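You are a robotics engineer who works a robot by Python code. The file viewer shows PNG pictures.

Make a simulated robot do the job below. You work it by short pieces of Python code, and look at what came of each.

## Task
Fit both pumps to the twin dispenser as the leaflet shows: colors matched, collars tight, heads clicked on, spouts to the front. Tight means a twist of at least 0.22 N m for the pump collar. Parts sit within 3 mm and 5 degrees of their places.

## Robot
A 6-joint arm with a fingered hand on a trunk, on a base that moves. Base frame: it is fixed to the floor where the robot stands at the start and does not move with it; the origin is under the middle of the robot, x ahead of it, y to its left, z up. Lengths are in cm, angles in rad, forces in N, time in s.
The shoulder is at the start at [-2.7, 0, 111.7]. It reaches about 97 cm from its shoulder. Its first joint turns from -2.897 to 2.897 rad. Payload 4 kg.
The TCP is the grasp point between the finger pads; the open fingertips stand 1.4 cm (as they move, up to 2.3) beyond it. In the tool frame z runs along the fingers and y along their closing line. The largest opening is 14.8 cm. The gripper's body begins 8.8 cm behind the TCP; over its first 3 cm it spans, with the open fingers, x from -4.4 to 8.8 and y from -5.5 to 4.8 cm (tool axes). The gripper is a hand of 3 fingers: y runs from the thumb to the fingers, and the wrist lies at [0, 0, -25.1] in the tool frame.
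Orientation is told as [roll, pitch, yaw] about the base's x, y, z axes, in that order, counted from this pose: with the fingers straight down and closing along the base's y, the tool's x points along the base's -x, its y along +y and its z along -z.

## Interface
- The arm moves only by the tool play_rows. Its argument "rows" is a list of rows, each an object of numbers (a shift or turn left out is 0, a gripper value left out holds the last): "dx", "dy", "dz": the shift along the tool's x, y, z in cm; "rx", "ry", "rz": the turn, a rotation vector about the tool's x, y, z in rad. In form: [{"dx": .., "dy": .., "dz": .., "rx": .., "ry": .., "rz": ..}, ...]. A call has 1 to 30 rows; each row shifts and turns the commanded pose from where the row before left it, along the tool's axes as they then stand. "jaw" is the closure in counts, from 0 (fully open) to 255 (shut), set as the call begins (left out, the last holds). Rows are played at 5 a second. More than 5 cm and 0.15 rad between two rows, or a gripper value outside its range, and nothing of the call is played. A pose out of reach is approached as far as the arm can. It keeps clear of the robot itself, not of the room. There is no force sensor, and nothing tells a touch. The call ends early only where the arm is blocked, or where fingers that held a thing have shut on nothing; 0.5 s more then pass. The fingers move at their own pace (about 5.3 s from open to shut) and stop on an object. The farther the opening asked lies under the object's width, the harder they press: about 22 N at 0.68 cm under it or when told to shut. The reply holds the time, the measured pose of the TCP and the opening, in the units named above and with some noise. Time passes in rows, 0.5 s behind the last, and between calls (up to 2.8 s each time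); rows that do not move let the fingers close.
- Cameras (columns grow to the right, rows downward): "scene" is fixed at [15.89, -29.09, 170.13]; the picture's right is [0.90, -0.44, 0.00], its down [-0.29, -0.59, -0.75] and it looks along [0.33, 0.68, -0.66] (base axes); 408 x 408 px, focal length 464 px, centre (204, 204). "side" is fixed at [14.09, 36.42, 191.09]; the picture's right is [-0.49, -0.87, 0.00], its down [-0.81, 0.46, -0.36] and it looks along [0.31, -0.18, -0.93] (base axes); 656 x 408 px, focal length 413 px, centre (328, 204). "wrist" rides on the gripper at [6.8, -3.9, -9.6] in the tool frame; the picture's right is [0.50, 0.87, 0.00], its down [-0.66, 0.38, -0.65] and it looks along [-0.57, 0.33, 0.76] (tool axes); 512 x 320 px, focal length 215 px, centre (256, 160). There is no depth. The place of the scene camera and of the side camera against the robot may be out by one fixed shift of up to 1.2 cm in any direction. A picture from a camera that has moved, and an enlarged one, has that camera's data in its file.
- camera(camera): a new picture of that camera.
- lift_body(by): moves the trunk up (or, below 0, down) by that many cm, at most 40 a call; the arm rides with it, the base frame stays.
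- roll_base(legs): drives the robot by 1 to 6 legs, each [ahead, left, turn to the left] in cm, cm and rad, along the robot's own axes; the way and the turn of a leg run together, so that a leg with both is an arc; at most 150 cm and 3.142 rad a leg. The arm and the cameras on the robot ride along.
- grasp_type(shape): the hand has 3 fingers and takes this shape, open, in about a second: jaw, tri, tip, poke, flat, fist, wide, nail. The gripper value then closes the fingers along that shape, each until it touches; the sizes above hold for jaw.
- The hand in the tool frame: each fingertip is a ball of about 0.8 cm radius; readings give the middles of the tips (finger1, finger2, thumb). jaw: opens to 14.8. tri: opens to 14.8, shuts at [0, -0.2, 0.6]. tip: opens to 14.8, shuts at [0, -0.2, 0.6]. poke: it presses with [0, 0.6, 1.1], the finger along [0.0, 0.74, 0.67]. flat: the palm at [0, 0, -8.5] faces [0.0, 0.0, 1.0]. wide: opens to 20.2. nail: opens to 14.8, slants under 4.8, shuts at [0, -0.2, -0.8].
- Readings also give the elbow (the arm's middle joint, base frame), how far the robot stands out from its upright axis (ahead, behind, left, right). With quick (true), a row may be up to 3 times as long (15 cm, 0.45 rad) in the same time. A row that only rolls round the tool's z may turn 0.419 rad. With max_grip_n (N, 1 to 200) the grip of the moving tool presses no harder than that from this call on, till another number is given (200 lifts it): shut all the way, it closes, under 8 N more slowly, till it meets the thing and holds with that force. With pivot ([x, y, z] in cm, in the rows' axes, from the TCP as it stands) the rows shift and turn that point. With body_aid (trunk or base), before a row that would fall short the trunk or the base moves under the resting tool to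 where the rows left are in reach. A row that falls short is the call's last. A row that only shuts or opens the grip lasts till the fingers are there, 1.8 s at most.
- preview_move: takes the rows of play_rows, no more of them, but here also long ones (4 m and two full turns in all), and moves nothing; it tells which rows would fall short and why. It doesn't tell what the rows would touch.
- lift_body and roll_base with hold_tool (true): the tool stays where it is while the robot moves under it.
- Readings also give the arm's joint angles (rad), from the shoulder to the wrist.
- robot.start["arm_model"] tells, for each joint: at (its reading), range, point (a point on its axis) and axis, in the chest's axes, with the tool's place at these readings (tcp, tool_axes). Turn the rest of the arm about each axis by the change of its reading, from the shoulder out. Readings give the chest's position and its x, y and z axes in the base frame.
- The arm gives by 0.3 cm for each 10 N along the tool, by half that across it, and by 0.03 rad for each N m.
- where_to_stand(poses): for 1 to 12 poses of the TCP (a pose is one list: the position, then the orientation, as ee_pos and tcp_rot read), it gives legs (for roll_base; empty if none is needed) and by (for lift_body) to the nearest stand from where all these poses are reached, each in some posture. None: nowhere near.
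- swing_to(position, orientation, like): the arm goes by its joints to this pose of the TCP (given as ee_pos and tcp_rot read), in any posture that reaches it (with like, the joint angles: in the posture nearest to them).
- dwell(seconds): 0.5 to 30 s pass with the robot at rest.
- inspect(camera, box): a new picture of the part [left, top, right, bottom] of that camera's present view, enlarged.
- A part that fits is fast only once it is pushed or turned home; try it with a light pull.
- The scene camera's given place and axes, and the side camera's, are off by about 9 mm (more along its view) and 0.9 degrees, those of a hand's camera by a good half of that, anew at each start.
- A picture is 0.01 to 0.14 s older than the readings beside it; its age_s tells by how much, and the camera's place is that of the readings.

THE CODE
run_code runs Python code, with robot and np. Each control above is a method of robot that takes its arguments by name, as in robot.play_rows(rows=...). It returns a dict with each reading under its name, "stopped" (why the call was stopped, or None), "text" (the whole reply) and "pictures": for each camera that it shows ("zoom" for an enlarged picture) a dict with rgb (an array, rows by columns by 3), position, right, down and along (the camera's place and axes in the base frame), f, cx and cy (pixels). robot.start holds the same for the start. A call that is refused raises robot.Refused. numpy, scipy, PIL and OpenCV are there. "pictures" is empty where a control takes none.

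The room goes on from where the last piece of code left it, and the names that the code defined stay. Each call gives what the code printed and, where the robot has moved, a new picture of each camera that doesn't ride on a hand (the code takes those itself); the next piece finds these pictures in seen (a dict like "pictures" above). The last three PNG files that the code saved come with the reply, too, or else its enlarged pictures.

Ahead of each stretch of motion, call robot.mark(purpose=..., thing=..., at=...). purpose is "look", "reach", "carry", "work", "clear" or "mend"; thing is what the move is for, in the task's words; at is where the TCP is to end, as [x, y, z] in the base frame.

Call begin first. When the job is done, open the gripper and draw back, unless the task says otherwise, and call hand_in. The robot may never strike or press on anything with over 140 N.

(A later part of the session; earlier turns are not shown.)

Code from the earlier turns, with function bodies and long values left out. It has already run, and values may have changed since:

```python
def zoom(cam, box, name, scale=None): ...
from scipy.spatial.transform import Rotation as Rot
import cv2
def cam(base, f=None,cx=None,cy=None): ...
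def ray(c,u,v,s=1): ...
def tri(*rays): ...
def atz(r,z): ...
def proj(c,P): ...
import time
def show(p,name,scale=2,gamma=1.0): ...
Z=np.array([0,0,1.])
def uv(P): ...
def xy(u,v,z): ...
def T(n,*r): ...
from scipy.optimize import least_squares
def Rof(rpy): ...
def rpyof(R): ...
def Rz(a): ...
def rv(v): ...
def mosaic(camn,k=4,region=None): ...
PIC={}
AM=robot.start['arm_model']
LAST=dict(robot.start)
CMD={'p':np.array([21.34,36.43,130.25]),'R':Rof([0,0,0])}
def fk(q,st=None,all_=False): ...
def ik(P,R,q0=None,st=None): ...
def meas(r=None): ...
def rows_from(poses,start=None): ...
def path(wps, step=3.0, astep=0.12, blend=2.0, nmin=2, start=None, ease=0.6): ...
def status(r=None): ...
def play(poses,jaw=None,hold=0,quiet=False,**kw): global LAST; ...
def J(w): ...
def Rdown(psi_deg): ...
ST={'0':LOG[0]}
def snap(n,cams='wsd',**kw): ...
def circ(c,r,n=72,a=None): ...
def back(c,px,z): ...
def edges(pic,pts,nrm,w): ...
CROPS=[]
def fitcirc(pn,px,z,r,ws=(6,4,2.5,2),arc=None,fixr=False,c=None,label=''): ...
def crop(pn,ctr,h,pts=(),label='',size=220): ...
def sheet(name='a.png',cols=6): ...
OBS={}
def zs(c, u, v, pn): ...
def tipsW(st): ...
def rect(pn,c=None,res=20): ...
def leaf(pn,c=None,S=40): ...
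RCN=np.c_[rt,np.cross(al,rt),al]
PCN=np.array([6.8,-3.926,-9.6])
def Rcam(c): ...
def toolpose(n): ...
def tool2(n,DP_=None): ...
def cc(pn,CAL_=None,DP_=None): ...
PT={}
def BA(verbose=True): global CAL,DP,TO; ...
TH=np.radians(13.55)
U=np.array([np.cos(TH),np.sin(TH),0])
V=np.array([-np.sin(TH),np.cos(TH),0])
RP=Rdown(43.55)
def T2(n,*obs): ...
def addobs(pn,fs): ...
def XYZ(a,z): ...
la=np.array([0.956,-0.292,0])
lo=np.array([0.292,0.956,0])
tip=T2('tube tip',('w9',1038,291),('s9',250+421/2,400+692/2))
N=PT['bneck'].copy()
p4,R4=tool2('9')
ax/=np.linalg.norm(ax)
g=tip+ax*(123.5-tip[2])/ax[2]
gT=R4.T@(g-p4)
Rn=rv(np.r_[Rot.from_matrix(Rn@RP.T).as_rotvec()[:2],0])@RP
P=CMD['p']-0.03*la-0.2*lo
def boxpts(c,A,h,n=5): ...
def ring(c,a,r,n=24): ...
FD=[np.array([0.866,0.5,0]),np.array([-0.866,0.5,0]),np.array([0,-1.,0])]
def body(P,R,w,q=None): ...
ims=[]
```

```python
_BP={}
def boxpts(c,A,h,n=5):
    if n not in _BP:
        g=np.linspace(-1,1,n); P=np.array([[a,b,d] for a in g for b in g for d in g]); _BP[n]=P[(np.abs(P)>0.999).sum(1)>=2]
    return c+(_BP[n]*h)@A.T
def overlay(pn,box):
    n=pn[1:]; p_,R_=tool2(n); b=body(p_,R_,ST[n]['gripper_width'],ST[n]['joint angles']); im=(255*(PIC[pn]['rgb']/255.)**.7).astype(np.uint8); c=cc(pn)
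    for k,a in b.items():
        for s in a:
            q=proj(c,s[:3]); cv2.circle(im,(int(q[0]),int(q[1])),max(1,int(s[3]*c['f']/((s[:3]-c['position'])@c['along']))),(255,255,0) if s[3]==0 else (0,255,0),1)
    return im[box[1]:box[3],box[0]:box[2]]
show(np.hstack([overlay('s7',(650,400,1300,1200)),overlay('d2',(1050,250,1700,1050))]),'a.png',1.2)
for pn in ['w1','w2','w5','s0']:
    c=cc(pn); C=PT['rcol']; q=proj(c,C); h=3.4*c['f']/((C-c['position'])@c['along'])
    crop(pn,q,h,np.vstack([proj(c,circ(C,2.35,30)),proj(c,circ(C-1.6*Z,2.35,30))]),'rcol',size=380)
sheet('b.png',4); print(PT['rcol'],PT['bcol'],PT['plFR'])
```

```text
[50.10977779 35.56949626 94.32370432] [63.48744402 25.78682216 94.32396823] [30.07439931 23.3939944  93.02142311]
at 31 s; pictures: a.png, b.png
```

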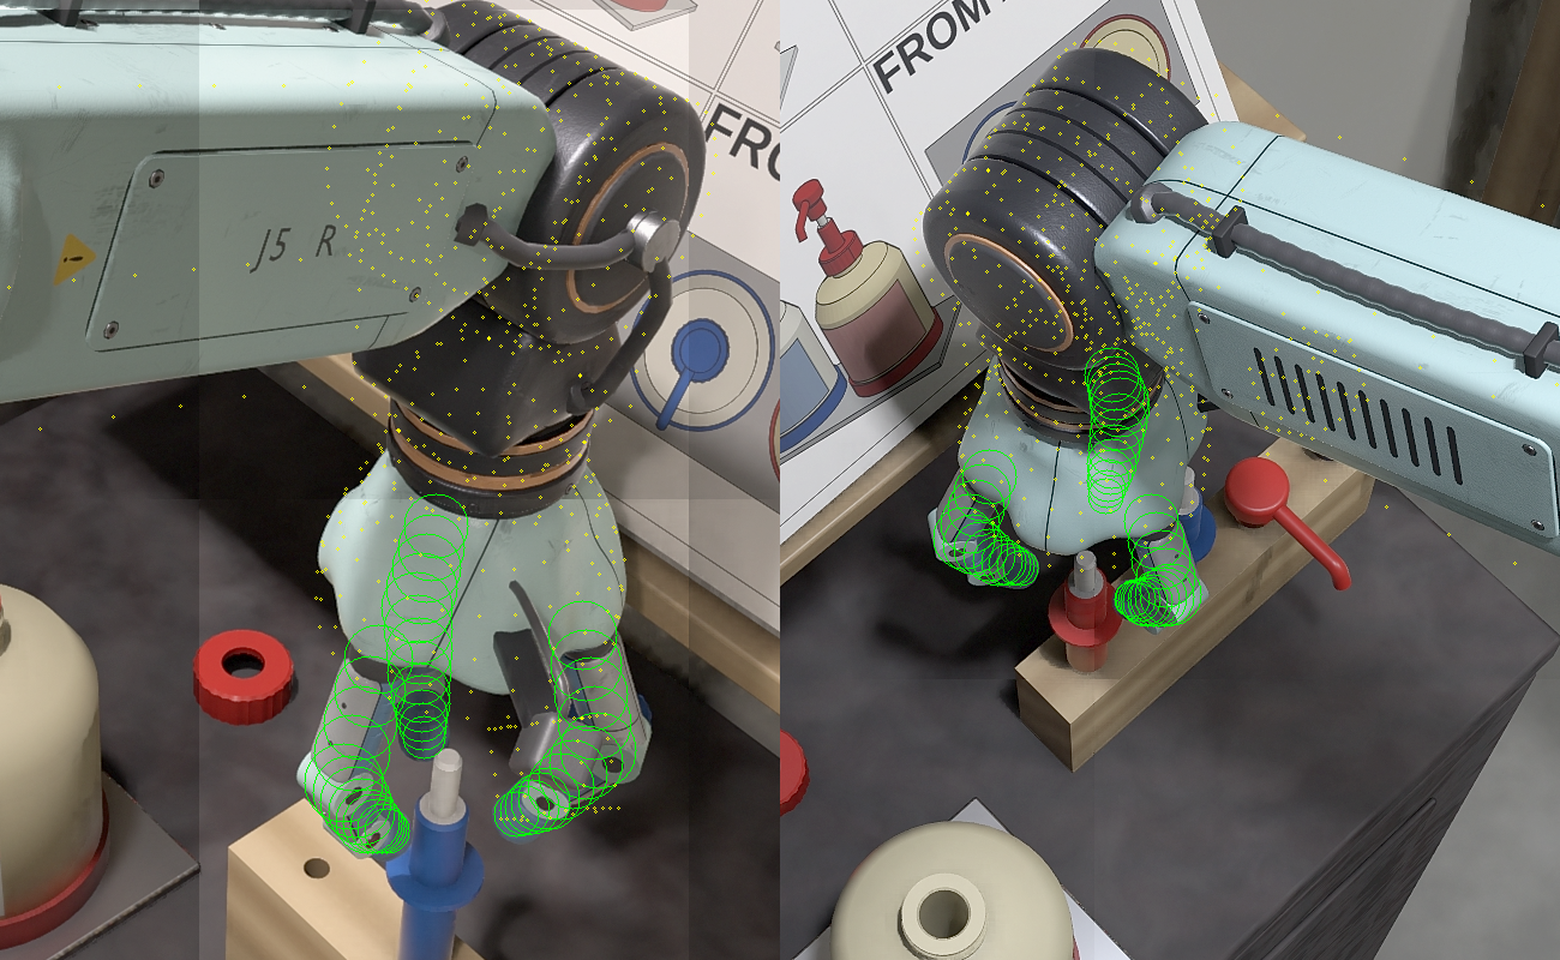

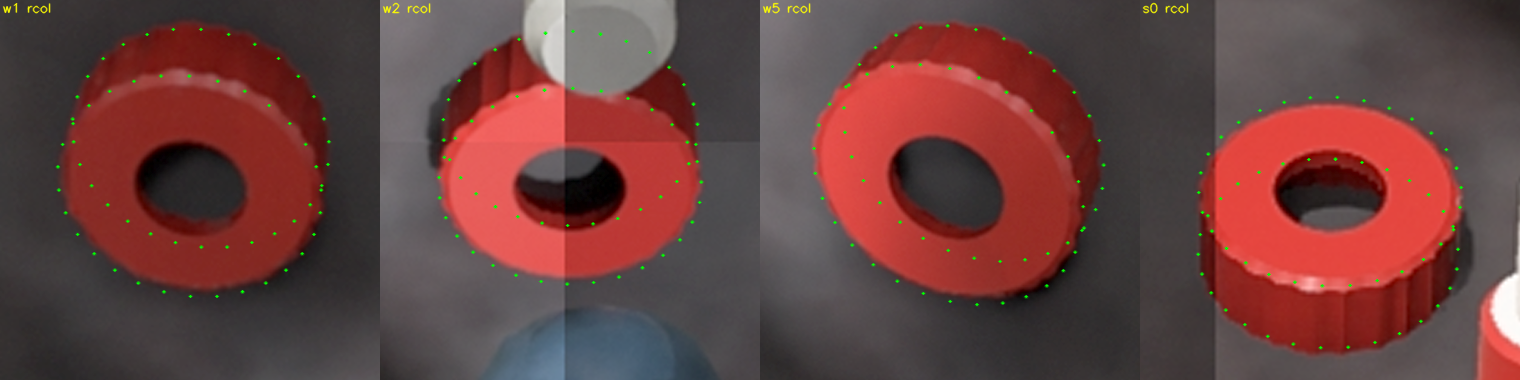

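```python
ZT=92.5
_body=body
def body(P,R,w,q=None):
    o=_body(P,R,w,q); a=P+boxpts(PCN-RCN[:,2]*1.0,RCN,np.array([1.15,1.15,1.1]))@R.T; o['cam']=np.c_[a,np.zeros(len(a))]; return o
def sbox(X,lo_,hi_):
    lo_=np.array(lo_);hi_=np.array(hi_); d=np.abs(X-(lo_+hi_)/2)-(hi_-lo_)/2; return np.linalg.norm(np.maximum(d,0),axis=1)+np.minimum(d.max(1),0)
def scyl(X,c,r,z0,z1):
    d=np.c_[np.linalg.norm(X[:,:2]-c,axis=1)-r,np.abs(X[:,2]-(z0+z1)/2)-(z1-z0)/2]; return np.linalg.norm(np.maximum(d,0),axis=1)+np.minimum(d.max(1),0)
LP=np.array([uv(PT[f]) for f in PT if f[0]=='L']); lf=np.polyfit(LP[:,2],LP[:,0],1); print('leaflet u(z)',lf,np.polyval(lf,119))
def env(P):
    X=np.c_[P@U,P@V,P[:,2]]; a=np.arctan(lf[0]); d=X-[np.polyval(lf,119),0,119]
    XL=np.c_[d[:,0]*np.cos(a)-d[:,2]*np.sin(a),X[:,1],d[:,0]*np.sin(a)+d[:,2]*np.cos(a)]
    E={'table':sbox(X,[33.5,-13,0],[73,46,ZT]),'wall':72.5-X[:,0],'tall':sbox(X,[33,45.7,0],[73,120,220]),'shelf':sbox(X,[54.0,-11,117.0],[73,37.2,118.8]),'leaf':sbox(XL,[0,-8.5,0],[3,34.5,31]),
       'rack':sbox(X,[46.1,-11,ZT],[50.15,11.1,100.5]),'heads':sbox(X,[41,-13,100],[49.9,-1.8,103.6])}
    for n,c in [('r',(41.65,22.6)),('b',(41.65,35.6))]:
        E[n+'bottle']=np.minimum(scyl(X,c,2.3,90,102.3)-3.5,scyl(X,c,6.1,90,95))
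        E[n+'pump']=np.minimum(np.minimum(scyl(X,c,1.9,105,107.8),scyl(X,c,0.92,105,111)),scyl(X,c,0.5,105,113.7))
    return E
def clear(P,R,w,q0=None,skip=(),n=4):
    q,c=ik(P,R,q0); b=body(P,R,w,q); out=[]
    for k,a in b.items():
        for e,d in env(a[:,:3]).items():
            if (k,e) not in skip and e not in skip: out.append((round(float((d-a[:,3]).min()),1),k,e))
    return sorted(out)[:n],q
def checkpath(ps,w,skip=(),q0=None,every=1):
    q=LAST['joint angles'] if q0 is None else q0
    for i,(P,R) in enumerate(ps):
        o,q=clear(P,R,w,q,skip,2)
        if i%every==0 or i==len(ps)-1: print(i,uv(P).round(1),q.round(2)[[0,1,3,4,5,6]],o)
    return q
def Rtilt(az,th):
    # finger2 toward uv-azimuth az, hand leaning by th so that it points that way
    a=TH+np.radians(az); d=np.array([np.cos(a),np.sin(a),0])
    return rv(np.cross(-Z,d)*np.radians(th))@Rdown(np.degrees(a)-30)
PIN=-FD[1]*1.72+Z*0.58
def pinch(C,az,th): R=Rtilt(az,th); return np.asarray(C)-R@PIN,R
SK=[('f0','table'),('f2','table')]
for az,th in [(45,32),(45,36),(40,32),(35,30),(50,38)]:
    o,q=clear(*pinch(XYZ(PT['rcol'],93.7),az,th),7,skip=SK); print('red',az,th,o,q.round(2))
for az,th in [(8,46),(8,48),(8,50),(0,46),(0,48),(-8,48),(15,48)]:
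    o,q=clear(*pinch(XYZ(PT['bcol'],93.7),az,th),7,skip=SK); print('blue',az,th,o,q.round(2))
```

```text
leaflet u(z) [  0.57691549 -13.87577329] 54.77717017955219
red 45 32 [(1.2, 'wrist', 'shelf'), (1.8, 'cam', 'rack'), (2.1, 'wrist', 'leaf'), (2.2, 'palm', 'rbottle')] [-0.51  0.54  0.    1.71  0.66  0.34 -2.16]
red 45 36 [(1.6, 'cam', 'rack'), (1.7, 'wrist', 'shelf'), (1.8, 'palm', 'rbottle'), (2.4, 'f0', 'rbottle')] [-0.49  0.53  0.    1.77  0.98  0.3  -2.5 ]
red 40 32 [(2.0, 'palm', 'rbottle'), (2.1, 'wrist', 'shelf'), (2.5, 'cam', 'rack'), (2.6, 'f0', 'rbottle')] [-0.52  0.53  0.    1.73  0.58  0.29 -2.  ]
red 35 30 [(1.7, 'cam', 'rbottle'), (1.9, 'palm', 'rbottle'), (2.5, 'wrist', 'shelf'), (2.7, 'f0', 'rbottle')] [-0.55  0.54  0.    1.71  0.31  0.28 -1.65]
red 50 38 [(0.7, 'cam', 'rack'), (1.4, 'wrist', 'shelf'), (2.1, 'palm', 'rbottle'), (2.4, 'f0', 'rbottle')] [-0.46  0.54  0.    1.77  1.12  0.37 -2.72]
blue 8 46 [(-0.2, 'f1', 'wall'), (0.9, 'wrist', 'shelf'), (1.4, 'fore', 'shelf'), (2.7, 'cam', 'table')] [-0.37  0.62  0.    1.68  0.32 -0.1  -1.41]
blue 8 48 [(-0.1, 'f1', 'wall'), (2.2, 'wrist', 'shelf'), (2.3, 'cam', 'table'), (2.3, 'fore', 'shelf')] [-0.37  0.62  0.    1.71  0.18 -0.16 -1.27]
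blue 8 50 [(0.1, 'f1', 'wall'), (1.9, 'cam', 'table'), (3.1, 'fore', 'shelf'), (3.3, 'wrist', 'shelf')] [-0.37  0.62  0.    1.74  0.12 -0.22 -1.21]
blue 0 46 [(-0.3, 'f1', 'wall'), (0.4, 'wrist', 'shelf'), (1.1, 'fore', 'shelf'), (2.5, 'wrist', 'leaf')] [-0.42  0.62  0.    1.67  1.1  -0.19 -2.06]
blue 0 48 [(-0.1, 'f1', 'wall'), (1.2, 'wrist', 'shelf'), (1.6, 'fore', 'shelf'), (2.3, 'cam', 'table')] [-0.42  0.62  0.    1.7   0.87 -0.23 -1.82]
blue -8 48 [(-0.1, 'f1', 'wall'), (1.3, 'wrist', 'shelf'), (1.8, 'fore', 'shelf'), (2.3, 'cam', 'table')] [-0.46  0.64  0.    1.67  1.23 -0.33 -2.06]
blue 15 48 [(0.0, 'f1', 'wall'), (0.9, 'wrist', 'shelf'), (1.1, 'fore', 'shelf'), (2.3, 'cam', 'table')] [-0.33  0.62  0.    1.7  -0.61 -0.17 -0.59]
at 31 s; pictures: none, as the robot has not moved
```

```python
print('shelf back corner',uv(back(cc('d0'),[[247*2,335*2]],118.7)))
print('cab back right',uv(back(cc('s0'),[[1177*4/3,928*4/3]],ZT)),uv(back(cc('w1'),[[14/.75,225/.75]],ZT)))
show(PIC['d0']['rgb'][520:1050,380:900],'a.png',1.5,0.55)
Pg,Rg=pinch(XYZ(PT['rcol'],93.62),39,31)
P0=CMD['p'].copy()
wps=[(XYZ(P0,117.6),RP),(xy(45.5,22,119),Rtilt(48,16)),(Pg-Rg[:,2]*21,Rtilt(41,28)),(Pg-Rg[:,2]*12,Rg),(Pg-Rg[:,2]*2.6,Rg)]
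ps=path(wps,step=2.6,astep=0.1,blend=2.0); checkpath(ps,7.4,SK)
print(robot.preview_move(rows=rows_from(ps))['text'])
```

```text
shelf back corner [[ 74.82  36.96 118.7 ]]
cab back right [[ 73.13 -13.25  92.5 ]] [[ 73.26 -13.23  92.5 ]]
0 [ 41.6  35.4 110.8] [-0.96  0.42  1.36 -0.12  1.26 -1.34] [(2.6, 'f1', 'bpump'), (2.8, 'f0', 'bpump')]
1 [ 41.6  35.4 113. ] [-0.96  0.42  1.31 -0.12  1.32 -1.35] [(2.8, 'f1', 'bpump'), (3.1, 'f0', 'bpump')]
2 [ 41.6  35.4 115.5] [-0.97  0.41  1.24 -0.12  1.4  -1.35] [(3.2, 'f1', 'bpump'), (3.5, 'f0', 'bpump')]
3 [ 41.8  34.6 117.3] [-0.96  0.39  1.22 -0.11  1.43 -1.35] [(3.7, 'f1', 'bpump'), (4.1, 'f0', 'bpump')]
4 [ 42.4  32.6 117.9] [-0.91  0.34  1.29 -0.1   1.37 -1.36] [(3.9, 'f1', 'bpump'), (4.6, 'f0', 'bpump')]
5 [ 43.1  30.2 118.1] [-0.86  0.27  1.37 -0.08  1.3  -1.38] [(4.9, 'f2', 'rpump'), (5.0, 'f1', 'bpump')]
6 [ 43.8  27.8 118.4] [-0.81  0.22  1.44 -0.05  1.23 -1.4 ] [(4.5, 'f2', 'rpump'), (6.0, 'f0', 'rpump')]
7 [ 44.5  25.4 118.6] [-0.75  0.17  1.51 -0.02  1.17 -1.44] [(4.4, 'f0', 'rpump'), (5.0, 'f2', 'rpump')]
8 [ 45.2  23.1 118.8] [-0.68  0.12  1.57  0.02  1.11 -1.47] [(3.3, 'f0', 'rpump'), (4.9, 'f1', 'shelf')]
9 [ 46.2  21.2 118. ] [-0.62  0.09  1.63  0.06  1.02 -1.52] [(2.2, 'f0', 'rpump'), (3.8, 'f1', 'shelf')]
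10 [ 47.3  19.7 116.3] [-0.57  0.08  1.71  0.11  0.9  -1.57] [(1.3, 'f0', 'rpump'), (2.4, 'f1', 'shelf')]
11 [ 48.4  18.2 114.6] [-0.52  0.08  1.77  0.18  0.79 -1.64] [(1.3, 'f1', 'shelf'), (1.9, 'f0', 'rpump')]
12 [ 49.6  17.3 112.8] [-0.48  0.09  1.82  0.25  0.69 -1.7 ] [(0.4, 'f1', 'shelf'), (1.5, 'f1', 'leaf')]
13 [ 50.6  17.6 110.8] [-0.47  0.13  1.85  0.29  0.61 -1.74] [(-0.2, 'f1', 'shelf'), (1.7, 'f1', 'leaf')]
14 [ 51.6  18.4 108.6] [-0.48  0.17  1.85  0.32  0.54 -1.75] [(0.6, 'f1', 'shelf'), (1.2, 'palm', 'shelf')]
15 [ 52.6  19.2 106.5] [-0.49  0.22  1.86  0.35  0.48 -1.77] [(0.7, 'f0', 'rbottle'), (0.9, 'palm', 'shelf')]
16 [ 53.6  20.  104.3] [-0.5   0.28  1.85  0.38  0.43 -1.8 ] [(0.2, 'f0', 'rbottle'), (1.3, 'palm', 'shelf')]
17 [ 54.6  20.9 102.2] [-0.51  0.34  1.83  0.4   0.39 -1.82] [(-0.2, 'f0', 'rbottle'), (2.2, 'palm', 'shelf')]
18 [ 55.6  21.7 100. ] [-0.51  0.4   1.8   0.43  0.35 -1.84] [(0.5, 'f0', 'rbottle'), (2.1, 'palm', 'rbottle')]
19 [56.5 22.4 98.2] [-0.52  0.45  1.77  0.45  0.33 -1.86] [(1.3, 'f0', 'rbottle'), (1.8, 'palm', 'rbottle')]
20 [56.9 22.7 97.2] [-0.52  0.47  1.76  0.46  0.32 -1.87] [(1.7, 'f0', 'rbottle'), (1.8, 'palm', 'rbottle')]
every row is in reach
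fingertips at the last pose, as now bent (base frame): [[48.8, 35.9, 96.5], [50.9, 36.7, 97.6], [50.7, 34.4, 96.5]]
at 31 s; pictures: scene, side, a.png
```

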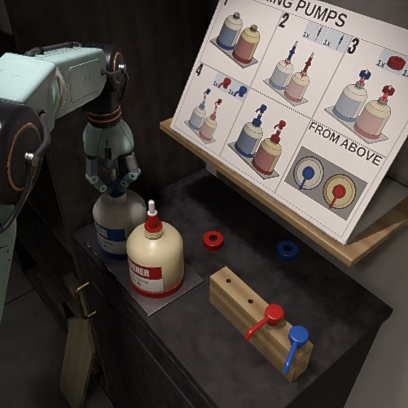

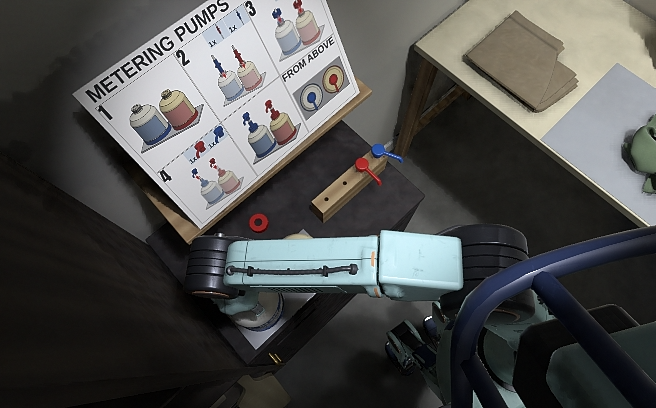

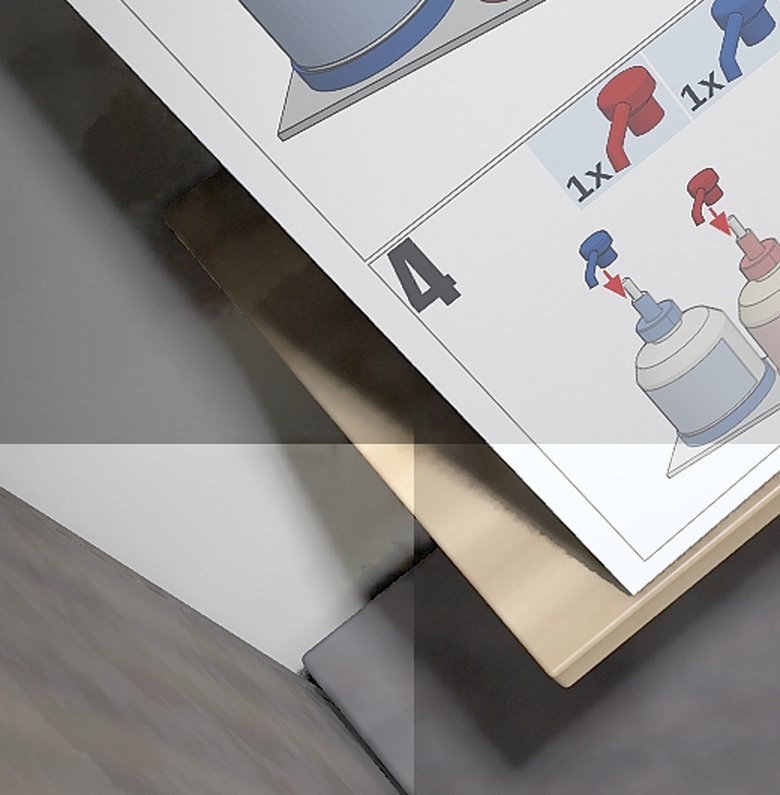

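```python
_env=env
def env(P):
    E=_env(P); E['wall']=74.7-P@U; return E
CH=np.array(LAST['chest axes']).T; SH=np.array(LAST['chest position'])+CH@np.array([3,0,0.])+np.array([-0.05,-0.12,0])
Ap=np.array(AM['point']); L1=np.linalg.norm(Ap[3]-Ap[1]); L2=np.linalg.norm(Ap[5]-Ap[3]); FO=np.arccos((Ap[5]-Ap[3])@AM['axis'][4]/L2)
def foredir(wc):
    d=CH.T@(wc-SH); h=np.hypot(d[0],d[1]); D=np.linalg.norm(d); e=np.arctan2(d[2],h)-np.arccos(np.clip((D*D+L2*L2-L1*L1)/(2*D*L2),-1,1))-FO
    return CH@np.array([d[0]/h*np.cos(e),d[1]/h*np.cos(e),np.sin(e)]), CH@np.array([-d[1]/h,d[0]/h,0])
_HB={}
RW=np.vstack([np.c_[np.full(24,s),3.65*np.cos(np.arange(24)*np.pi/12),3.65*np.sin(np.arange(24)*np.pi/12)] for s in (-3.7,0,3.7)])
def fastpts(P,R,w,extra=None):
    if w not in _HB:
        b=body(np.zeros(3),np.eye(3),w); _HB[w]=np.vstack(list(b.values()))
    H=_HB[w]; wc=P-25.1*R[:,2]; f,n=foredir(wc); a=np.cross(f,R[:,2]); a=a*np.sign(a@n)+0.05*n; a/=np.linalg.norm(a)
    A=np.c_[a,np.cross(f,a),f]
    X=np.vstack([wc+RW@A.T,boxpts(P-21*R[:,2],np.c_[a,np.cross(R[:,2],a),R[:,2]],np.array([2.9,2.9,4]),5),boxpts(wc-f*12,A,np.array([3.0,3.8,10]),9)])
    return np.vstack([P+H[:,:3]@R.T,X]),np.r_[H[:,3],np.zeros(len(X))]
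def kpose(k): R=Rtilt(k[3],k[4]); return xy(*k[:3]),R
def optpath(K,w,m=2.6,fix=(0,-1),wa=0.25,ws=1.0):
    K=np.array(K,float); n=len(K); free=[i for i in range(n) if i not in [f%n for f in fix]]; W=np.array([1,1,1,wa,wa])
    def pen(k):
        X,rr=fastpts(*kpose(k),w); E=env(X); return np.array([max(0,(m if e!='table' else 0.2)-(d-rr).min()) for e,d in E.items()])*2.5
    cache={}
    def res(x):
        Q=K.copy(); Q[free]=x.reshape(-1,5); out=[(np.diff(Q,2,axis=0)*W*ws).ravel(),(np.diff(Q,axis=0)*W*0.35).ravel()]
        for i in free:
            key=Q[i].tobytes()
            if key not in cache: cache[key]=pen(Q[i])
            out.append(cache[key])
        return np.concatenate(out)
    s=least_squares(res,K[free].ravel(),diff_step=None,max_nfev=60); K[free]=s.x.reshape(-1,5); return K
def resamp(K,n):
    K=np.array(K,float); s=np.r_[0,np.cumsum(np.linalg.norm(np.diff(K*[1,1,1,.25,.25],axis=0),axis=1))]; t=np.linspace(0,s[-1],n); return np.array([np.interp(t,s,K[:,j]) for j in range(5)]).T
Pg,Rg=pinch(XYZ(PT['rcol'],93.62),39,31); pre=uv(Pg)+[-0.3,-1.2,2.8]
K=resamp([[41.6,35.4,117.2,60,0],[44,20,119,50,15],[47,13,113,42,28],[54,16,103,39,31],[*pre,39,31]],14)
t=time.time(); K=optpath(K,7.4); print(time.time()-t); print(K.round(1))
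ps=path([kpose(k) for k in K],step=2.6,astep=0.1,blend=1.6); checkpath(ps,7.4,SK)
```

```text
1.416205644607544
[[ 41.6  35.4 117.2  60.    0. ]
 [ 41.7  31.6 117.4  58.3   3.9]
 [ 41.8  27.8 117.3  56.5   8. ]
 [ 41.9  24.2 116.8  54.1  12.3]
 [ 42.3  21.1 115.7  51.3  16.8]
 [ 43.3  18.4 114.2  48.   21.6]
 [ 44.8  16.3 112.5  44.2  26.3]
 [ 46.7  14.7 110.5  40.5  30.8]
 [ 48.9  13.7 108.6  36.9  34.5]
 [ 51.3  13.3 106.6  33.8  37.1]
 [ 53.6  14.  104.7  31.6  38.3]
 [ 55.6  15.7 102.7  31.2  37.3]
 [ 56.9  18.6 100.6  33.2  34.4]
 [ 57.7  22.4  97.8  39.   31. ]]
0 [ 41.6  35.4 110.9] [-0.96  0.42  1.36 -0.12  1.26 -1.34] [(2.6, 'f1', 'bpump'), (2.8, 'f0', 'bpump')]
1 [ 41.6  35.4 113. ] [-0.96  0.42  1.31 -0.12  1.32 -1.35] [(2.9, 'f1', 'bpump'), (3.1, 'f0', 'bpump')]
2 [ 41.6  35.4 115.6] [-0.97  0.42  1.24 -0.12  1.4  -1.35] [(3.2, 'f1', 'bpump'), (3.5, 'f0', 'bpump')]
3 [ 41.6  34.3 117.2] [-0.95  0.38  1.24 -0.11  1.42 -1.36] [(3.4, 'f1', 'bpump'), (4.2, 'f0', 'bpump')]
4 [ 41.7  31.9 117.3] [-0.91  0.3   1.35 -0.09  1.34 -1.39] [(3.0, 'f1', 'bpump'), (5.2, 'f0', 'bpump')]
5 [ 41.7  29.3 117.3] [-0.86  0.23  1.46 -0.07  1.26 -1.42] [(3.3, 'f2', 'rpump'), (3.8, 'f1', 'bpump')]
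6 [ 41.8  26.8 117.1] [-0.8   0.16  1.56 -0.04  1.17 -1.46] [(2.2, 'f2', 'rpump'), (5.5, 'f0', 'rpump')]
7 [ 41.9  24.3 116.7] [-0.74  0.1   1.66 -0.    1.09 -1.5 ] [(2.5, 'f2', 'rpump'), (3.8, 'f0', 'rpump')]
8 [ 42.2  21.8 115.9] [-0.67  0.04  1.75  0.05  0.99 -1.56] [(2.6, 'f0', 'rpump'), (4.0, 'f1', 'rpump')]
9 [ 42.8  19.6 114.9] [-0.6   0.01  1.84  0.11  0.89 -1.63] [(2.3, 'f0', 'rpump'), (3.4, 'f1', 'rpump')]
10 [ 43.8  17.7 113.6] [-0.53 -0.01  1.91  0.19  0.78 -1.7 ] [(2.5, 'f0', 'rpump'), (4.3, 'f1', 'rpump')]
11 [ 45.2  16.1 112.1] [-0.46 -0.01  1.97  0.29  0.66 -1.79] [(3.2, 'f0', 'rpump'), (4.4, 'f0', 'rbottle')]
12 [ 46.7  14.8 110.6] [-0.41  0.01  2.01  0.41  0.56 -1.9 ] [(3.3, 'f0', 'rbottle'), (3.5, 'f0', 'rpump')]
13 [ 48.5  13.9 109. ] [-0.38  0.05  2.04  0.54  0.46 -2.01] [(2.7, 'f0', 'rbottle'), (2.7, 'f1', 'shelf')]
14 [ 50.4  13.5 107.4] [-0.36  0.1   2.05  0.69  0.38 -2.13] [(2.5, 'f0', 'rbottle'), (2.5, 'f1', 'shelf')]
15 [ 52.3  13.6 105.8] [-0.37  0.16  2.03  0.81  0.31 -2.22] [(2.5, 'f0', 'rbottle'), (2.7, 'f1', 'shelf')]
16 [ 54.1  14.5 104.2] [-0.38  0.22  1.99  0.85  0.27 -2.24] [(2.3, 'palm', 'shelf'), (2.4, 'f0', 'rbottle')]
17 [ 55.6  15.9 102.7] [-0.41  0.29  1.94  0.77  0.26 -2.15] [(2.2, 'f0', 'rbottle'), (2.5, 'palm', 'shelf')]
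18 [ 56.5  17.8 101.2] [-0.45  0.35  1.87  0.63  0.27 -2.  ] [(2.1, 'f0', 'rbottle'), (2.6, 'wrist', 'shelf')]
19 [57.1 19.8 99.8] [-0.48  0.4   1.81  0.53  0.29 -1.91] [(1.8, 'wrist', 'shelf'), (2.0, 'cam', 'rack')]
20 [57.5 21.5 98.5] [-0.5   0.45  1.76  0.47  0.32 -1.87] [(1.5, 'wrist', 'shelf'), (1.8, 'cam', 'rack')]
21 [57.7 22.4 97.8] [-0.51  0.48  1.73  0.44  0.34 -1.86] [(1.4, 'wrist', 'shelf'), (1.9, 'cam', 'rack')]
at 31 s; pictures: none, as the robot has not moved
```

```python
Pg,Rg=pinch(XYZ(PT['rcol'],93.62),38,33); pre=uv(Pg)+[-0.3,-0.8,2.6]
K[-1]=[*pre,38,33]; K=optpath(K,7.4,m=2.8); KRED=K.copy()
ps=path([kpose(k) for k in K],step=2.6,astep=0.1,blend=1.6)
q=LAST['joint angles']; worst=[]
for P,R in ps:
    o,q=clear(P,R,7.4,q,SK,1); worst+=o
print(sorted(worst)[:4], clear(Pg,Rg,7.4,q,SK))
pv=robot.preview_move(rows=rows_from(ps))['text']; print(pv[:60])
assert sorted(worst)[0][0]>=1.6 and 'every row' in pv
robot.mark(purpose='clear',thing='blue pump',at=XYZ(CMD['p'],117.2).round(1).tolist())
r=play([],jaw=J(3.6),hold=1,quiet=True)
robot.mark(purpose='reach',thing='red collar',at=Pg.round(1).tolist())
r=play(ps,jaw=J(7.4))
snap(12)
show(PIC['w12'],'a.png',0.6,0.7)
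show(PIC['s12']['rgb'][550:1300,350:1250],'b.png',1.2,0.7)
show(PIC['d12']['rgb'][500:1300,800:1600],'c.png',1.2,0.7)
```

```text
[(1.9, 'cam', 'rack'), (2.0, 'cam', 'rack'), (2.2, 'cam', 'rack'), (2.4, 'f0', 'rpump')] ([(1.8, 'palm', 'rbottle'), (2.3, 'cam', 'rbottle'), (2.4, 'f0', 'rbottle'), (2.6, 'wrist', 'shelf')], array([-0.5282502 ,  0.5292582 ,  0.        ,  1.75348801,  0.61841329,  0.24377106, -2.00812484]))
every row is in reach
fingertips at the last pose, as now be
t 36.8 stopped None pos [50.79 35.69 97.59] uv [57.74 22.8  97.59] err [ 0.08  0.09 -0.05] roterr [-0.0014 -0.0044  0.0018] w 7.38
  tips [[3.73, 2.16, 0.65], [-3.87, 2.18, 0.57], [-0.01, -4.42, 0.68]] q [-0.522, 0.48, 0.0, 1.759, 0.545, 0.281, -1.941] chest [-5.63, 0.13, 112.05] base [-0.09, 0.08, -0.006]
at 37 s; pictures: scene, side, a.png, b.png, c.png
```

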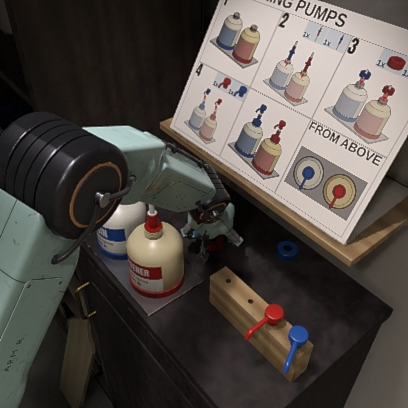

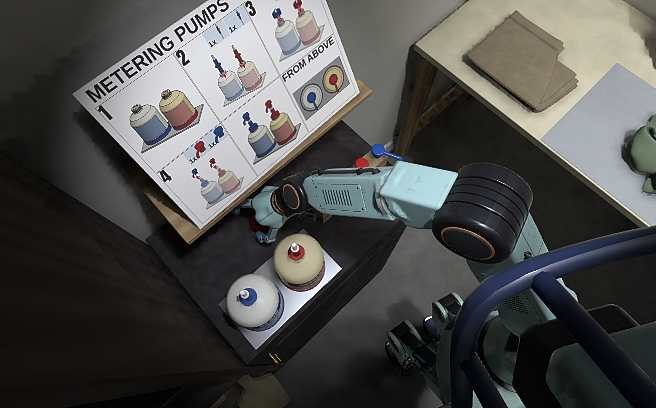

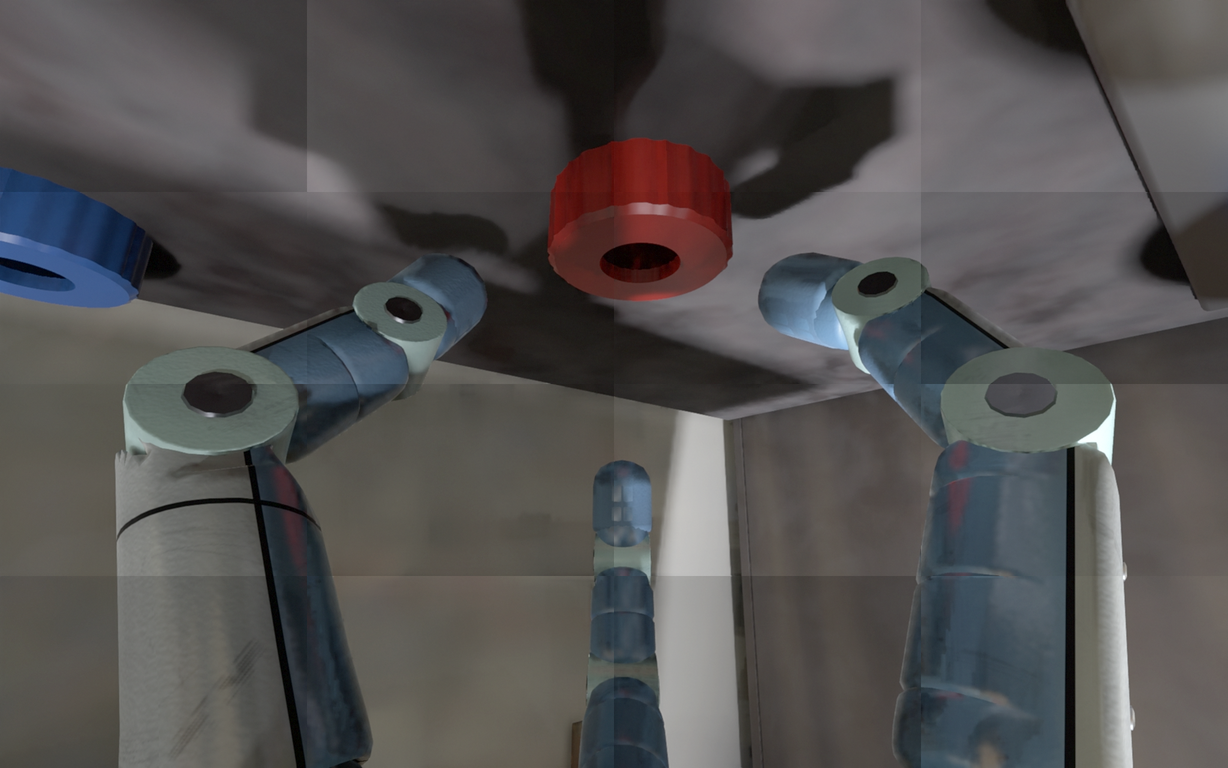

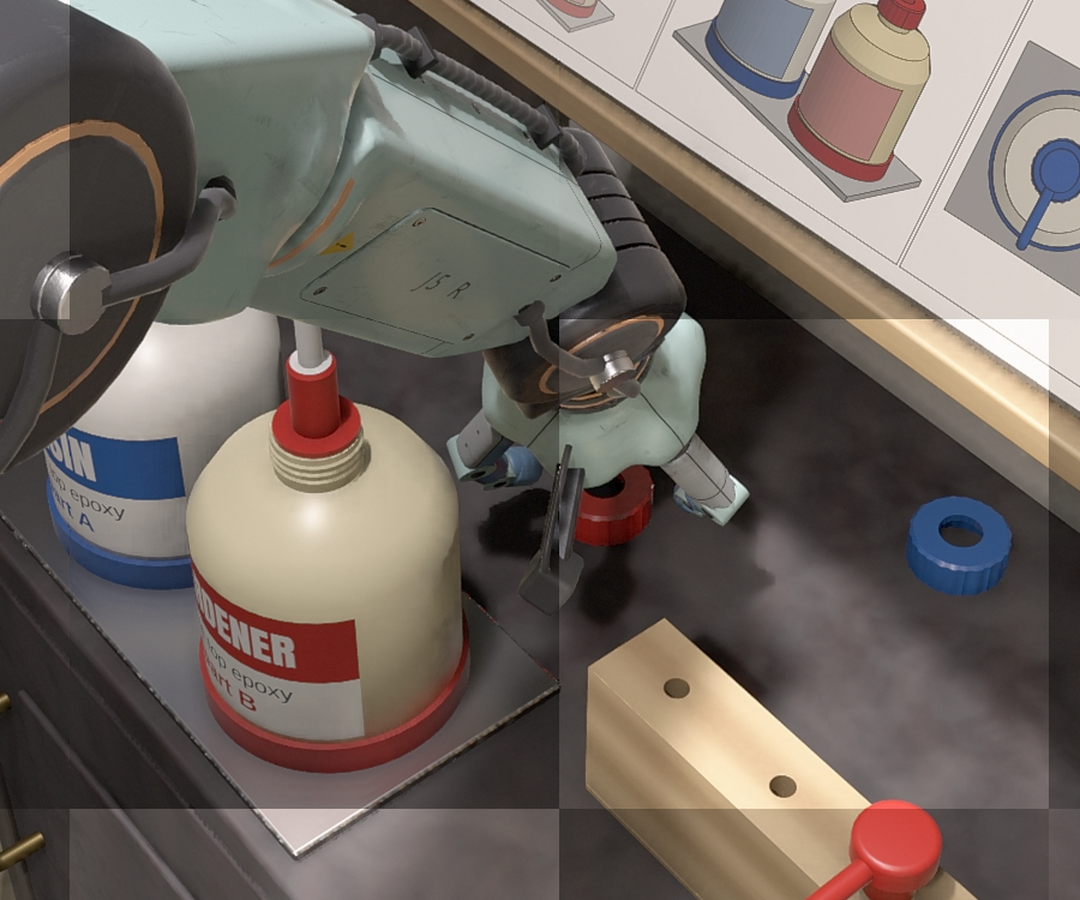

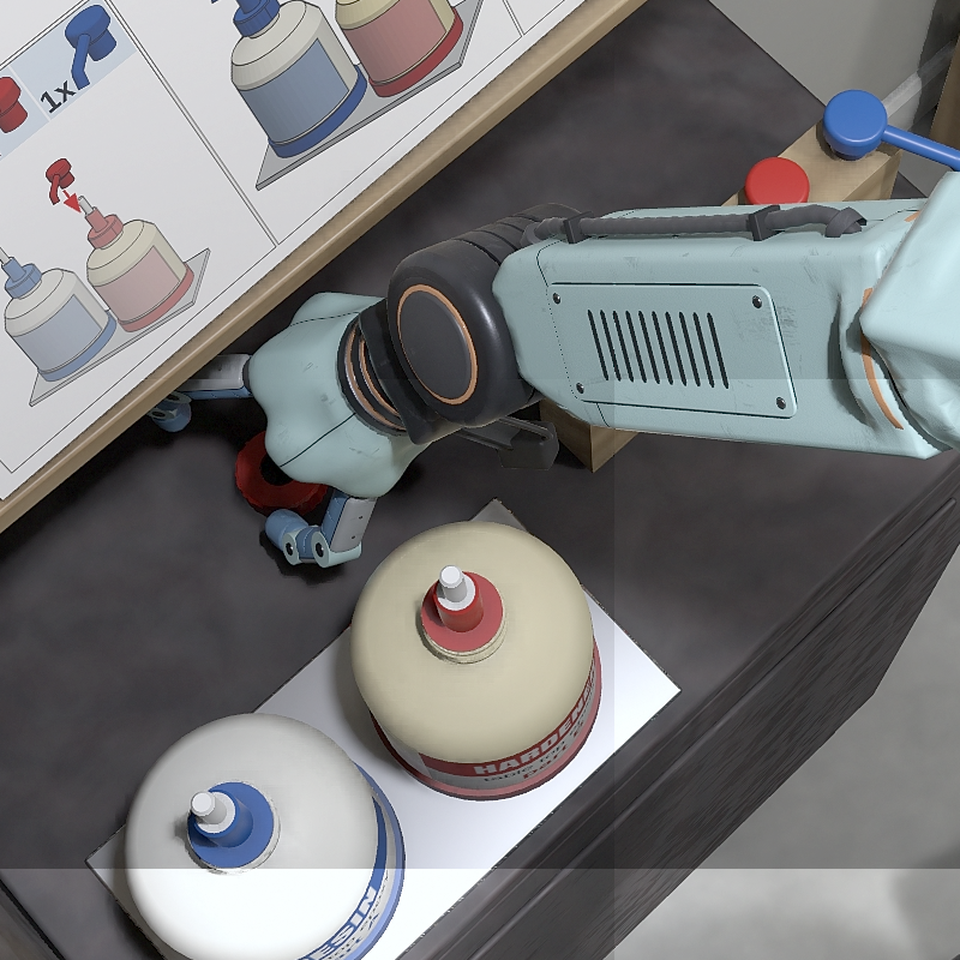

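```python
c=cc('w12'); print(proj(c,PT['rcol']),proj(c,PT['plBR']))
o=fitcirc('w12',(640/.6,264/.6),PT['rcol'][2],1.0,c=c,ws=(4,3,2,2)); print(o); OBS[('w12','rcol')]=o[:2]
BA()
c=cc('w12'); C=PT['rcol']; CROPS.clear()
crop('w12',proj(c,C-0.9*Z),190,np.vstack([proj(c,circ(C,1.0,20)),proj(c,circ(C-0.15*Z,2.3,30)),proj(c,circ(C-1.85*Z,2.3,30))]),'rcol',size=600)
C=PT['bcol']; crop('w12',proj(c,C-0.9*Z),290,np.vstack([proj(c,circ(C,1.0,20)),proj(c,circ(C-0.15*Z,2.3,30)),proj(c,circ(C-1.85*Z,2.3,30))]),'bcol',size=600)
sheet()
```

```text
[1073.11198786  435.95755637] [ 1128.79402372 -1634.69173352]
(array([1067.25270889,  440.61307089]), np.float64(66.7786778104705), np.float64(1.0305551333449154), 0.23603638646369046)
d0 rms 0.11 []
d1 rms 0.28 []
s0 rms 0.14 []
w0 rms 0.27 []
w1 rms 0.28 []
w12 rms 0.21 []
w2 rms 0.44 []
w4 rms 0.13 []
w9 rms 0.37 []
tip w0 0 [6.9 6.2]; tip w0 1 [0.4 0.6]; tip w0 2 [3.1 3.4]; tip w1 0 [-1.2  1.4]; tip w1 1 [-2.  -4.9]; tip w1 2 [-1.7 -0.6]; tip s1 0 [ 0.5 -1.9]; tip s1 1 [-0.2  3. ]; tip s1 2 [-1.5  0.1]; tip w2 0 [ 1.  -3.5]; tip w2 1 [ 0.5 -3.6]; tip w2 2 [-3.5 -0.1]; tip s2 0 [-0.9 -1.4]; tip s2 1 [-0.2 -0.8]; tip s2 2 [1.2 0.8]; 
cost 51.758293345948346 tipoff [0.12468821 0.02277757]
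s [ 0.1497  0.5962 -1.104  -0.0102 -0.0038 -0.0018] [0.15  0.152 0.208 0.001 0.001 0.002]
d [-0.2863 -0.374  -0.0691  0.0058  0.0013 -0.0034] [0.135 0.13  0.186 0.002 0.002 0.002]
w [ 0.3729 -0.3877  0.0559  0.0067 -0.0003  0.0038] [0.051 0.038 0.144 0.001 0.002 0.002]
0 [ 0.005  0.001 -0.031 -0.001 -0.001  0.   ]
1 [ 0.034 -0.062  0.078  0.    -0.001 -0.001]
12 [-0.021  0.034 -0.03   0.     0.    -0.   ]
2 [-0.02   0.018  0.009  0.    -0.001  0.001]
4 [-0.031 -0.01  -0.029 -0.001  0.001 -0.001]
9 [0.033 0.017 0.007 0.001 0.001 0.   ]
bcol [63.48 25.72 94.35] uv [67.74 10.13 94.35] [0.08 0.07 0.13]
bfl [ 46.3   13.24 106.25] uv [ 48.11   2.02 106.25] [0.05 0.06 0.14]
bneck [ 32.19  44.33 107.47] uv [ 41.68  35.55 107.47] [0.05 0.05 0.13]
plBR [43.5  26.57 93.01] uv [48.51 15.64 93.01] [0.06 0.06 0.14]
plFL [23.86 49.46 93.01] uv [34.79 42.5  93.01] [0.07 0.07 0.14]
plFR [30.09 23.37 93.01] uv [34.73 15.67 93.01] [0.05 0.06 0.14]
rcol [50.12 35.5  94.35] uv [57.04 22.77 94.35] [0.05 0.06 0.13]
rfl [ 44.89  19.07 106.25] uv [ 48.11   8.02 106.25] [0.05 0.06 0.14]
rkBL [ 46.15  22.46 100.43] uv [ 50.13  11.02 100.43] [0.05 0.06 0.14]
rkBR [ 51.27   1.04 100.43] uv [ 50.09 -11.   100.43] [0.08 0.08 0.14]
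rkFL [ 42.24  21.53 100.43] uv [ 46.11  11.03 100.43] [0.05 0.06 0.14]
rkFR [ 47.37   0.11 100.43] uv [ 46.08 -11.   100.43] [0.08 0.08 0.14]
rneck [ 35.21  31.68 107.47] uv [ 41.65  22.55 107.47] [0.04 0.05 0.13]
{'col': 1.006, 'fl': 1.758, 'neck': 1.078, 'top': 0.38}
at 37 s; pictures: a.png
```

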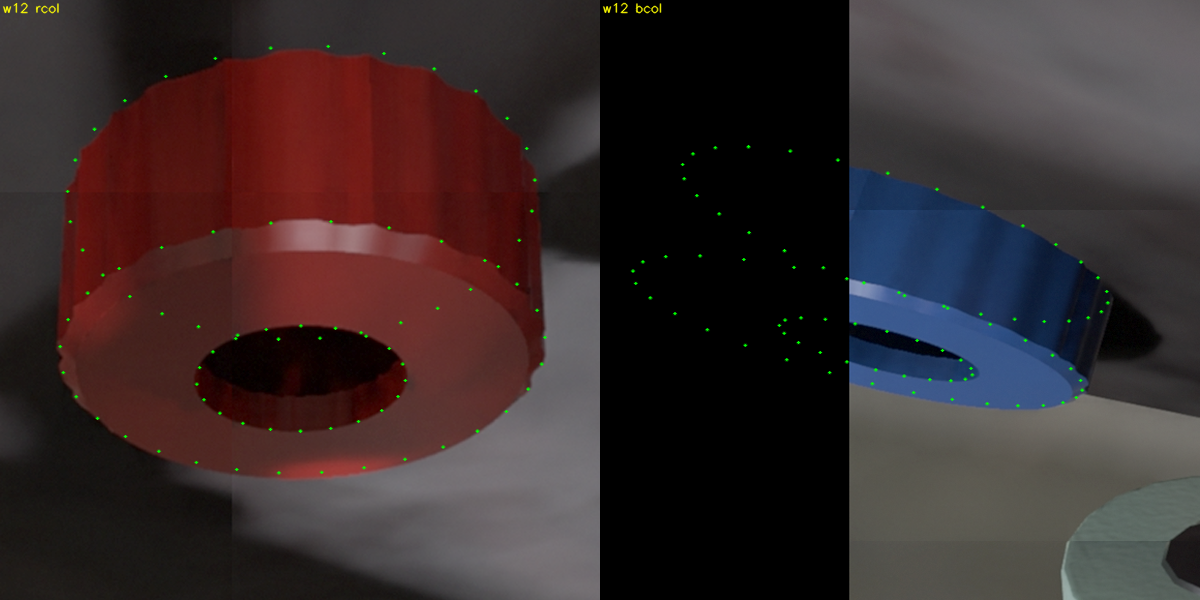

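```python
ZT=92.55
Pg,Rg=pinch(XYZ(PT['rcol'],93.68),38,33)
r=play(path([(Pg+0.9*Z,Rg),(Pg,Rg)],step=1.5,blend=0.5),jaw=J(6.6))
r=play([],jaw=J(4.4),hold=2,max_grip_n=12)
snap(13,'ws')
show(PIC['w13']['rgb'][250:1050,500:1600],'a.png',1,0.6)
show(PIC['s13']['rgb'][750:1150,650:1050],'b.png',2,0.6)
print(tipsW(LAST))
```

```text
t 38.1 stopped None pos [50.71 36.27 95.17] uv [57.8  23.38 95.17] err [-0.11 -0.11  0.07] roterr [-0.002  -0.0025  0.0018] w 6.6
  tips [[3.51, 2.06, 0.61], [-3.61, 2.16, 0.62], [-0.04, -4.12, 0.65]] q [-0.529, 0.529, 0.0, 1.756, 0.628, 0.241, -2.021] chest [-5.64, 0.13, 112.05] base [-0.09, 0.08, -0.006]
t 39.4 stopped None pos [50.8  36.32 94.97] uv [57.9  23.41 94.97] err [-0.02 -0.06 -0.13] roterr [-0.0014 -0.0044  0.0018] w 4.47
  tips [[2.23, 1.79, 0.46], [-1.22, 0.73, -0.02], [0.01, -3.08, 0.49]] q [-0.529, 0.531, 0.0, 1.756, 0.632, 0.239, -2.026] chest [-5.63, 0.14, 112.05] base [-0.09, 0.08, -0.006]
[[48.33026963 37.48716983 94.00732327]
 [51.51202298 37.26132009 95.76286807]
 [52.25324815 33.85716426 93.72536756]]
at 39 s; pictures: scene, side, a.png, b.png
```

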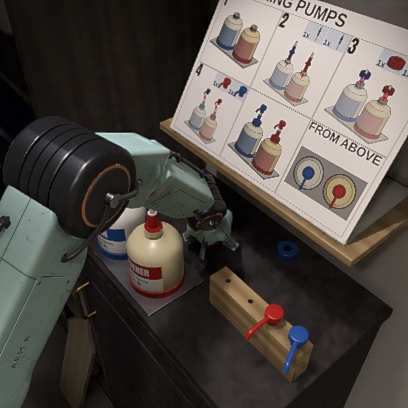

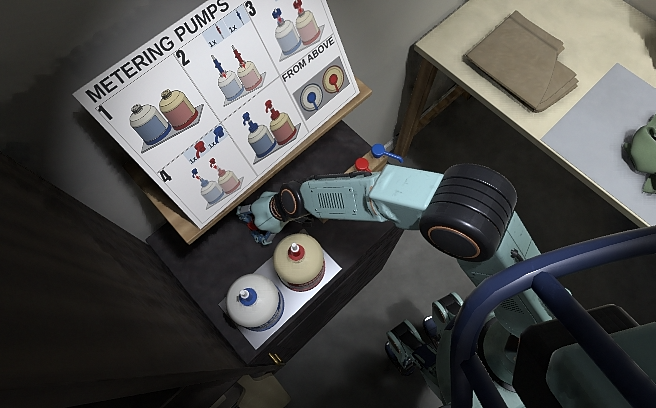

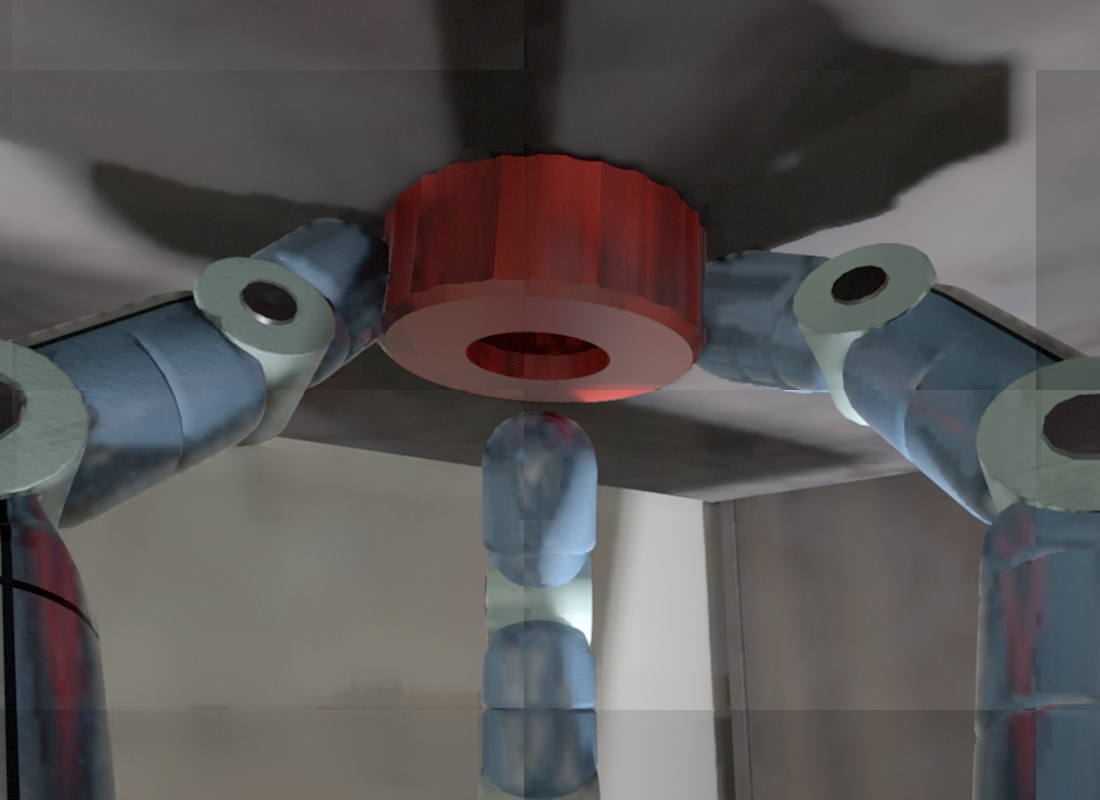

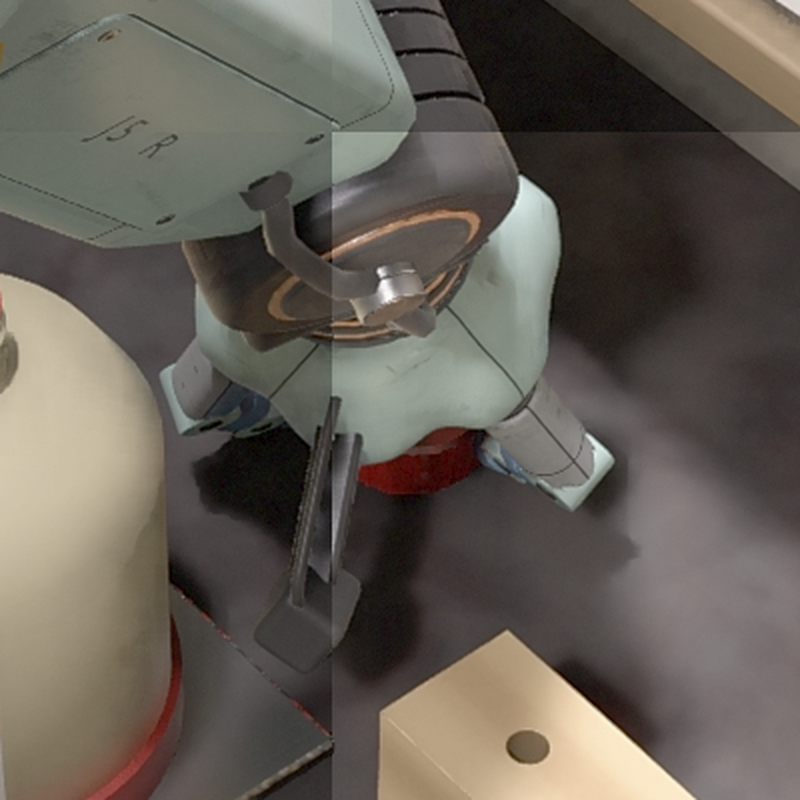

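```python
robot.mark(purpose='carry',thing='red collar',at=pinch(XYZ(PT['rneck'],108.6),38,33)[0].round(1).tolist())
r=play(path([(Pg+0.9*Z,Rg)],step=1.0))
snap(14,'w')
show(PIC['w14']['rgb'][250:1050,500:1600],'a.png',1,0.6)
print(tipsW(LAST))
```

```text
t 40.5 stopped None pos [50.74 36.33 95.91] uv [57.84 23.43 95.91] err [-0.08 -0.05 -0.09] roterr [ 0.0017 -0.0055  0.0022] w 4.4
  tips [[2.43, 1.74, 0.5], [-1.22, 0.73, -0.02], [-0.02, -3.16, 0.62]] q [-0.529, 0.513, 0.0, 1.752, 0.586, 0.255, -1.977] chest [-5.63, 0.14, 112.05] base [-0.09, 0.08, -0.006]
[[48.1375962  37.42119501 94.80578629]
 [51.45072076 37.26915186 96.70659888]
 [52.29909452 33.86592977 94.54325855]]
at 40 s; pictures: scene, side, a.png
```

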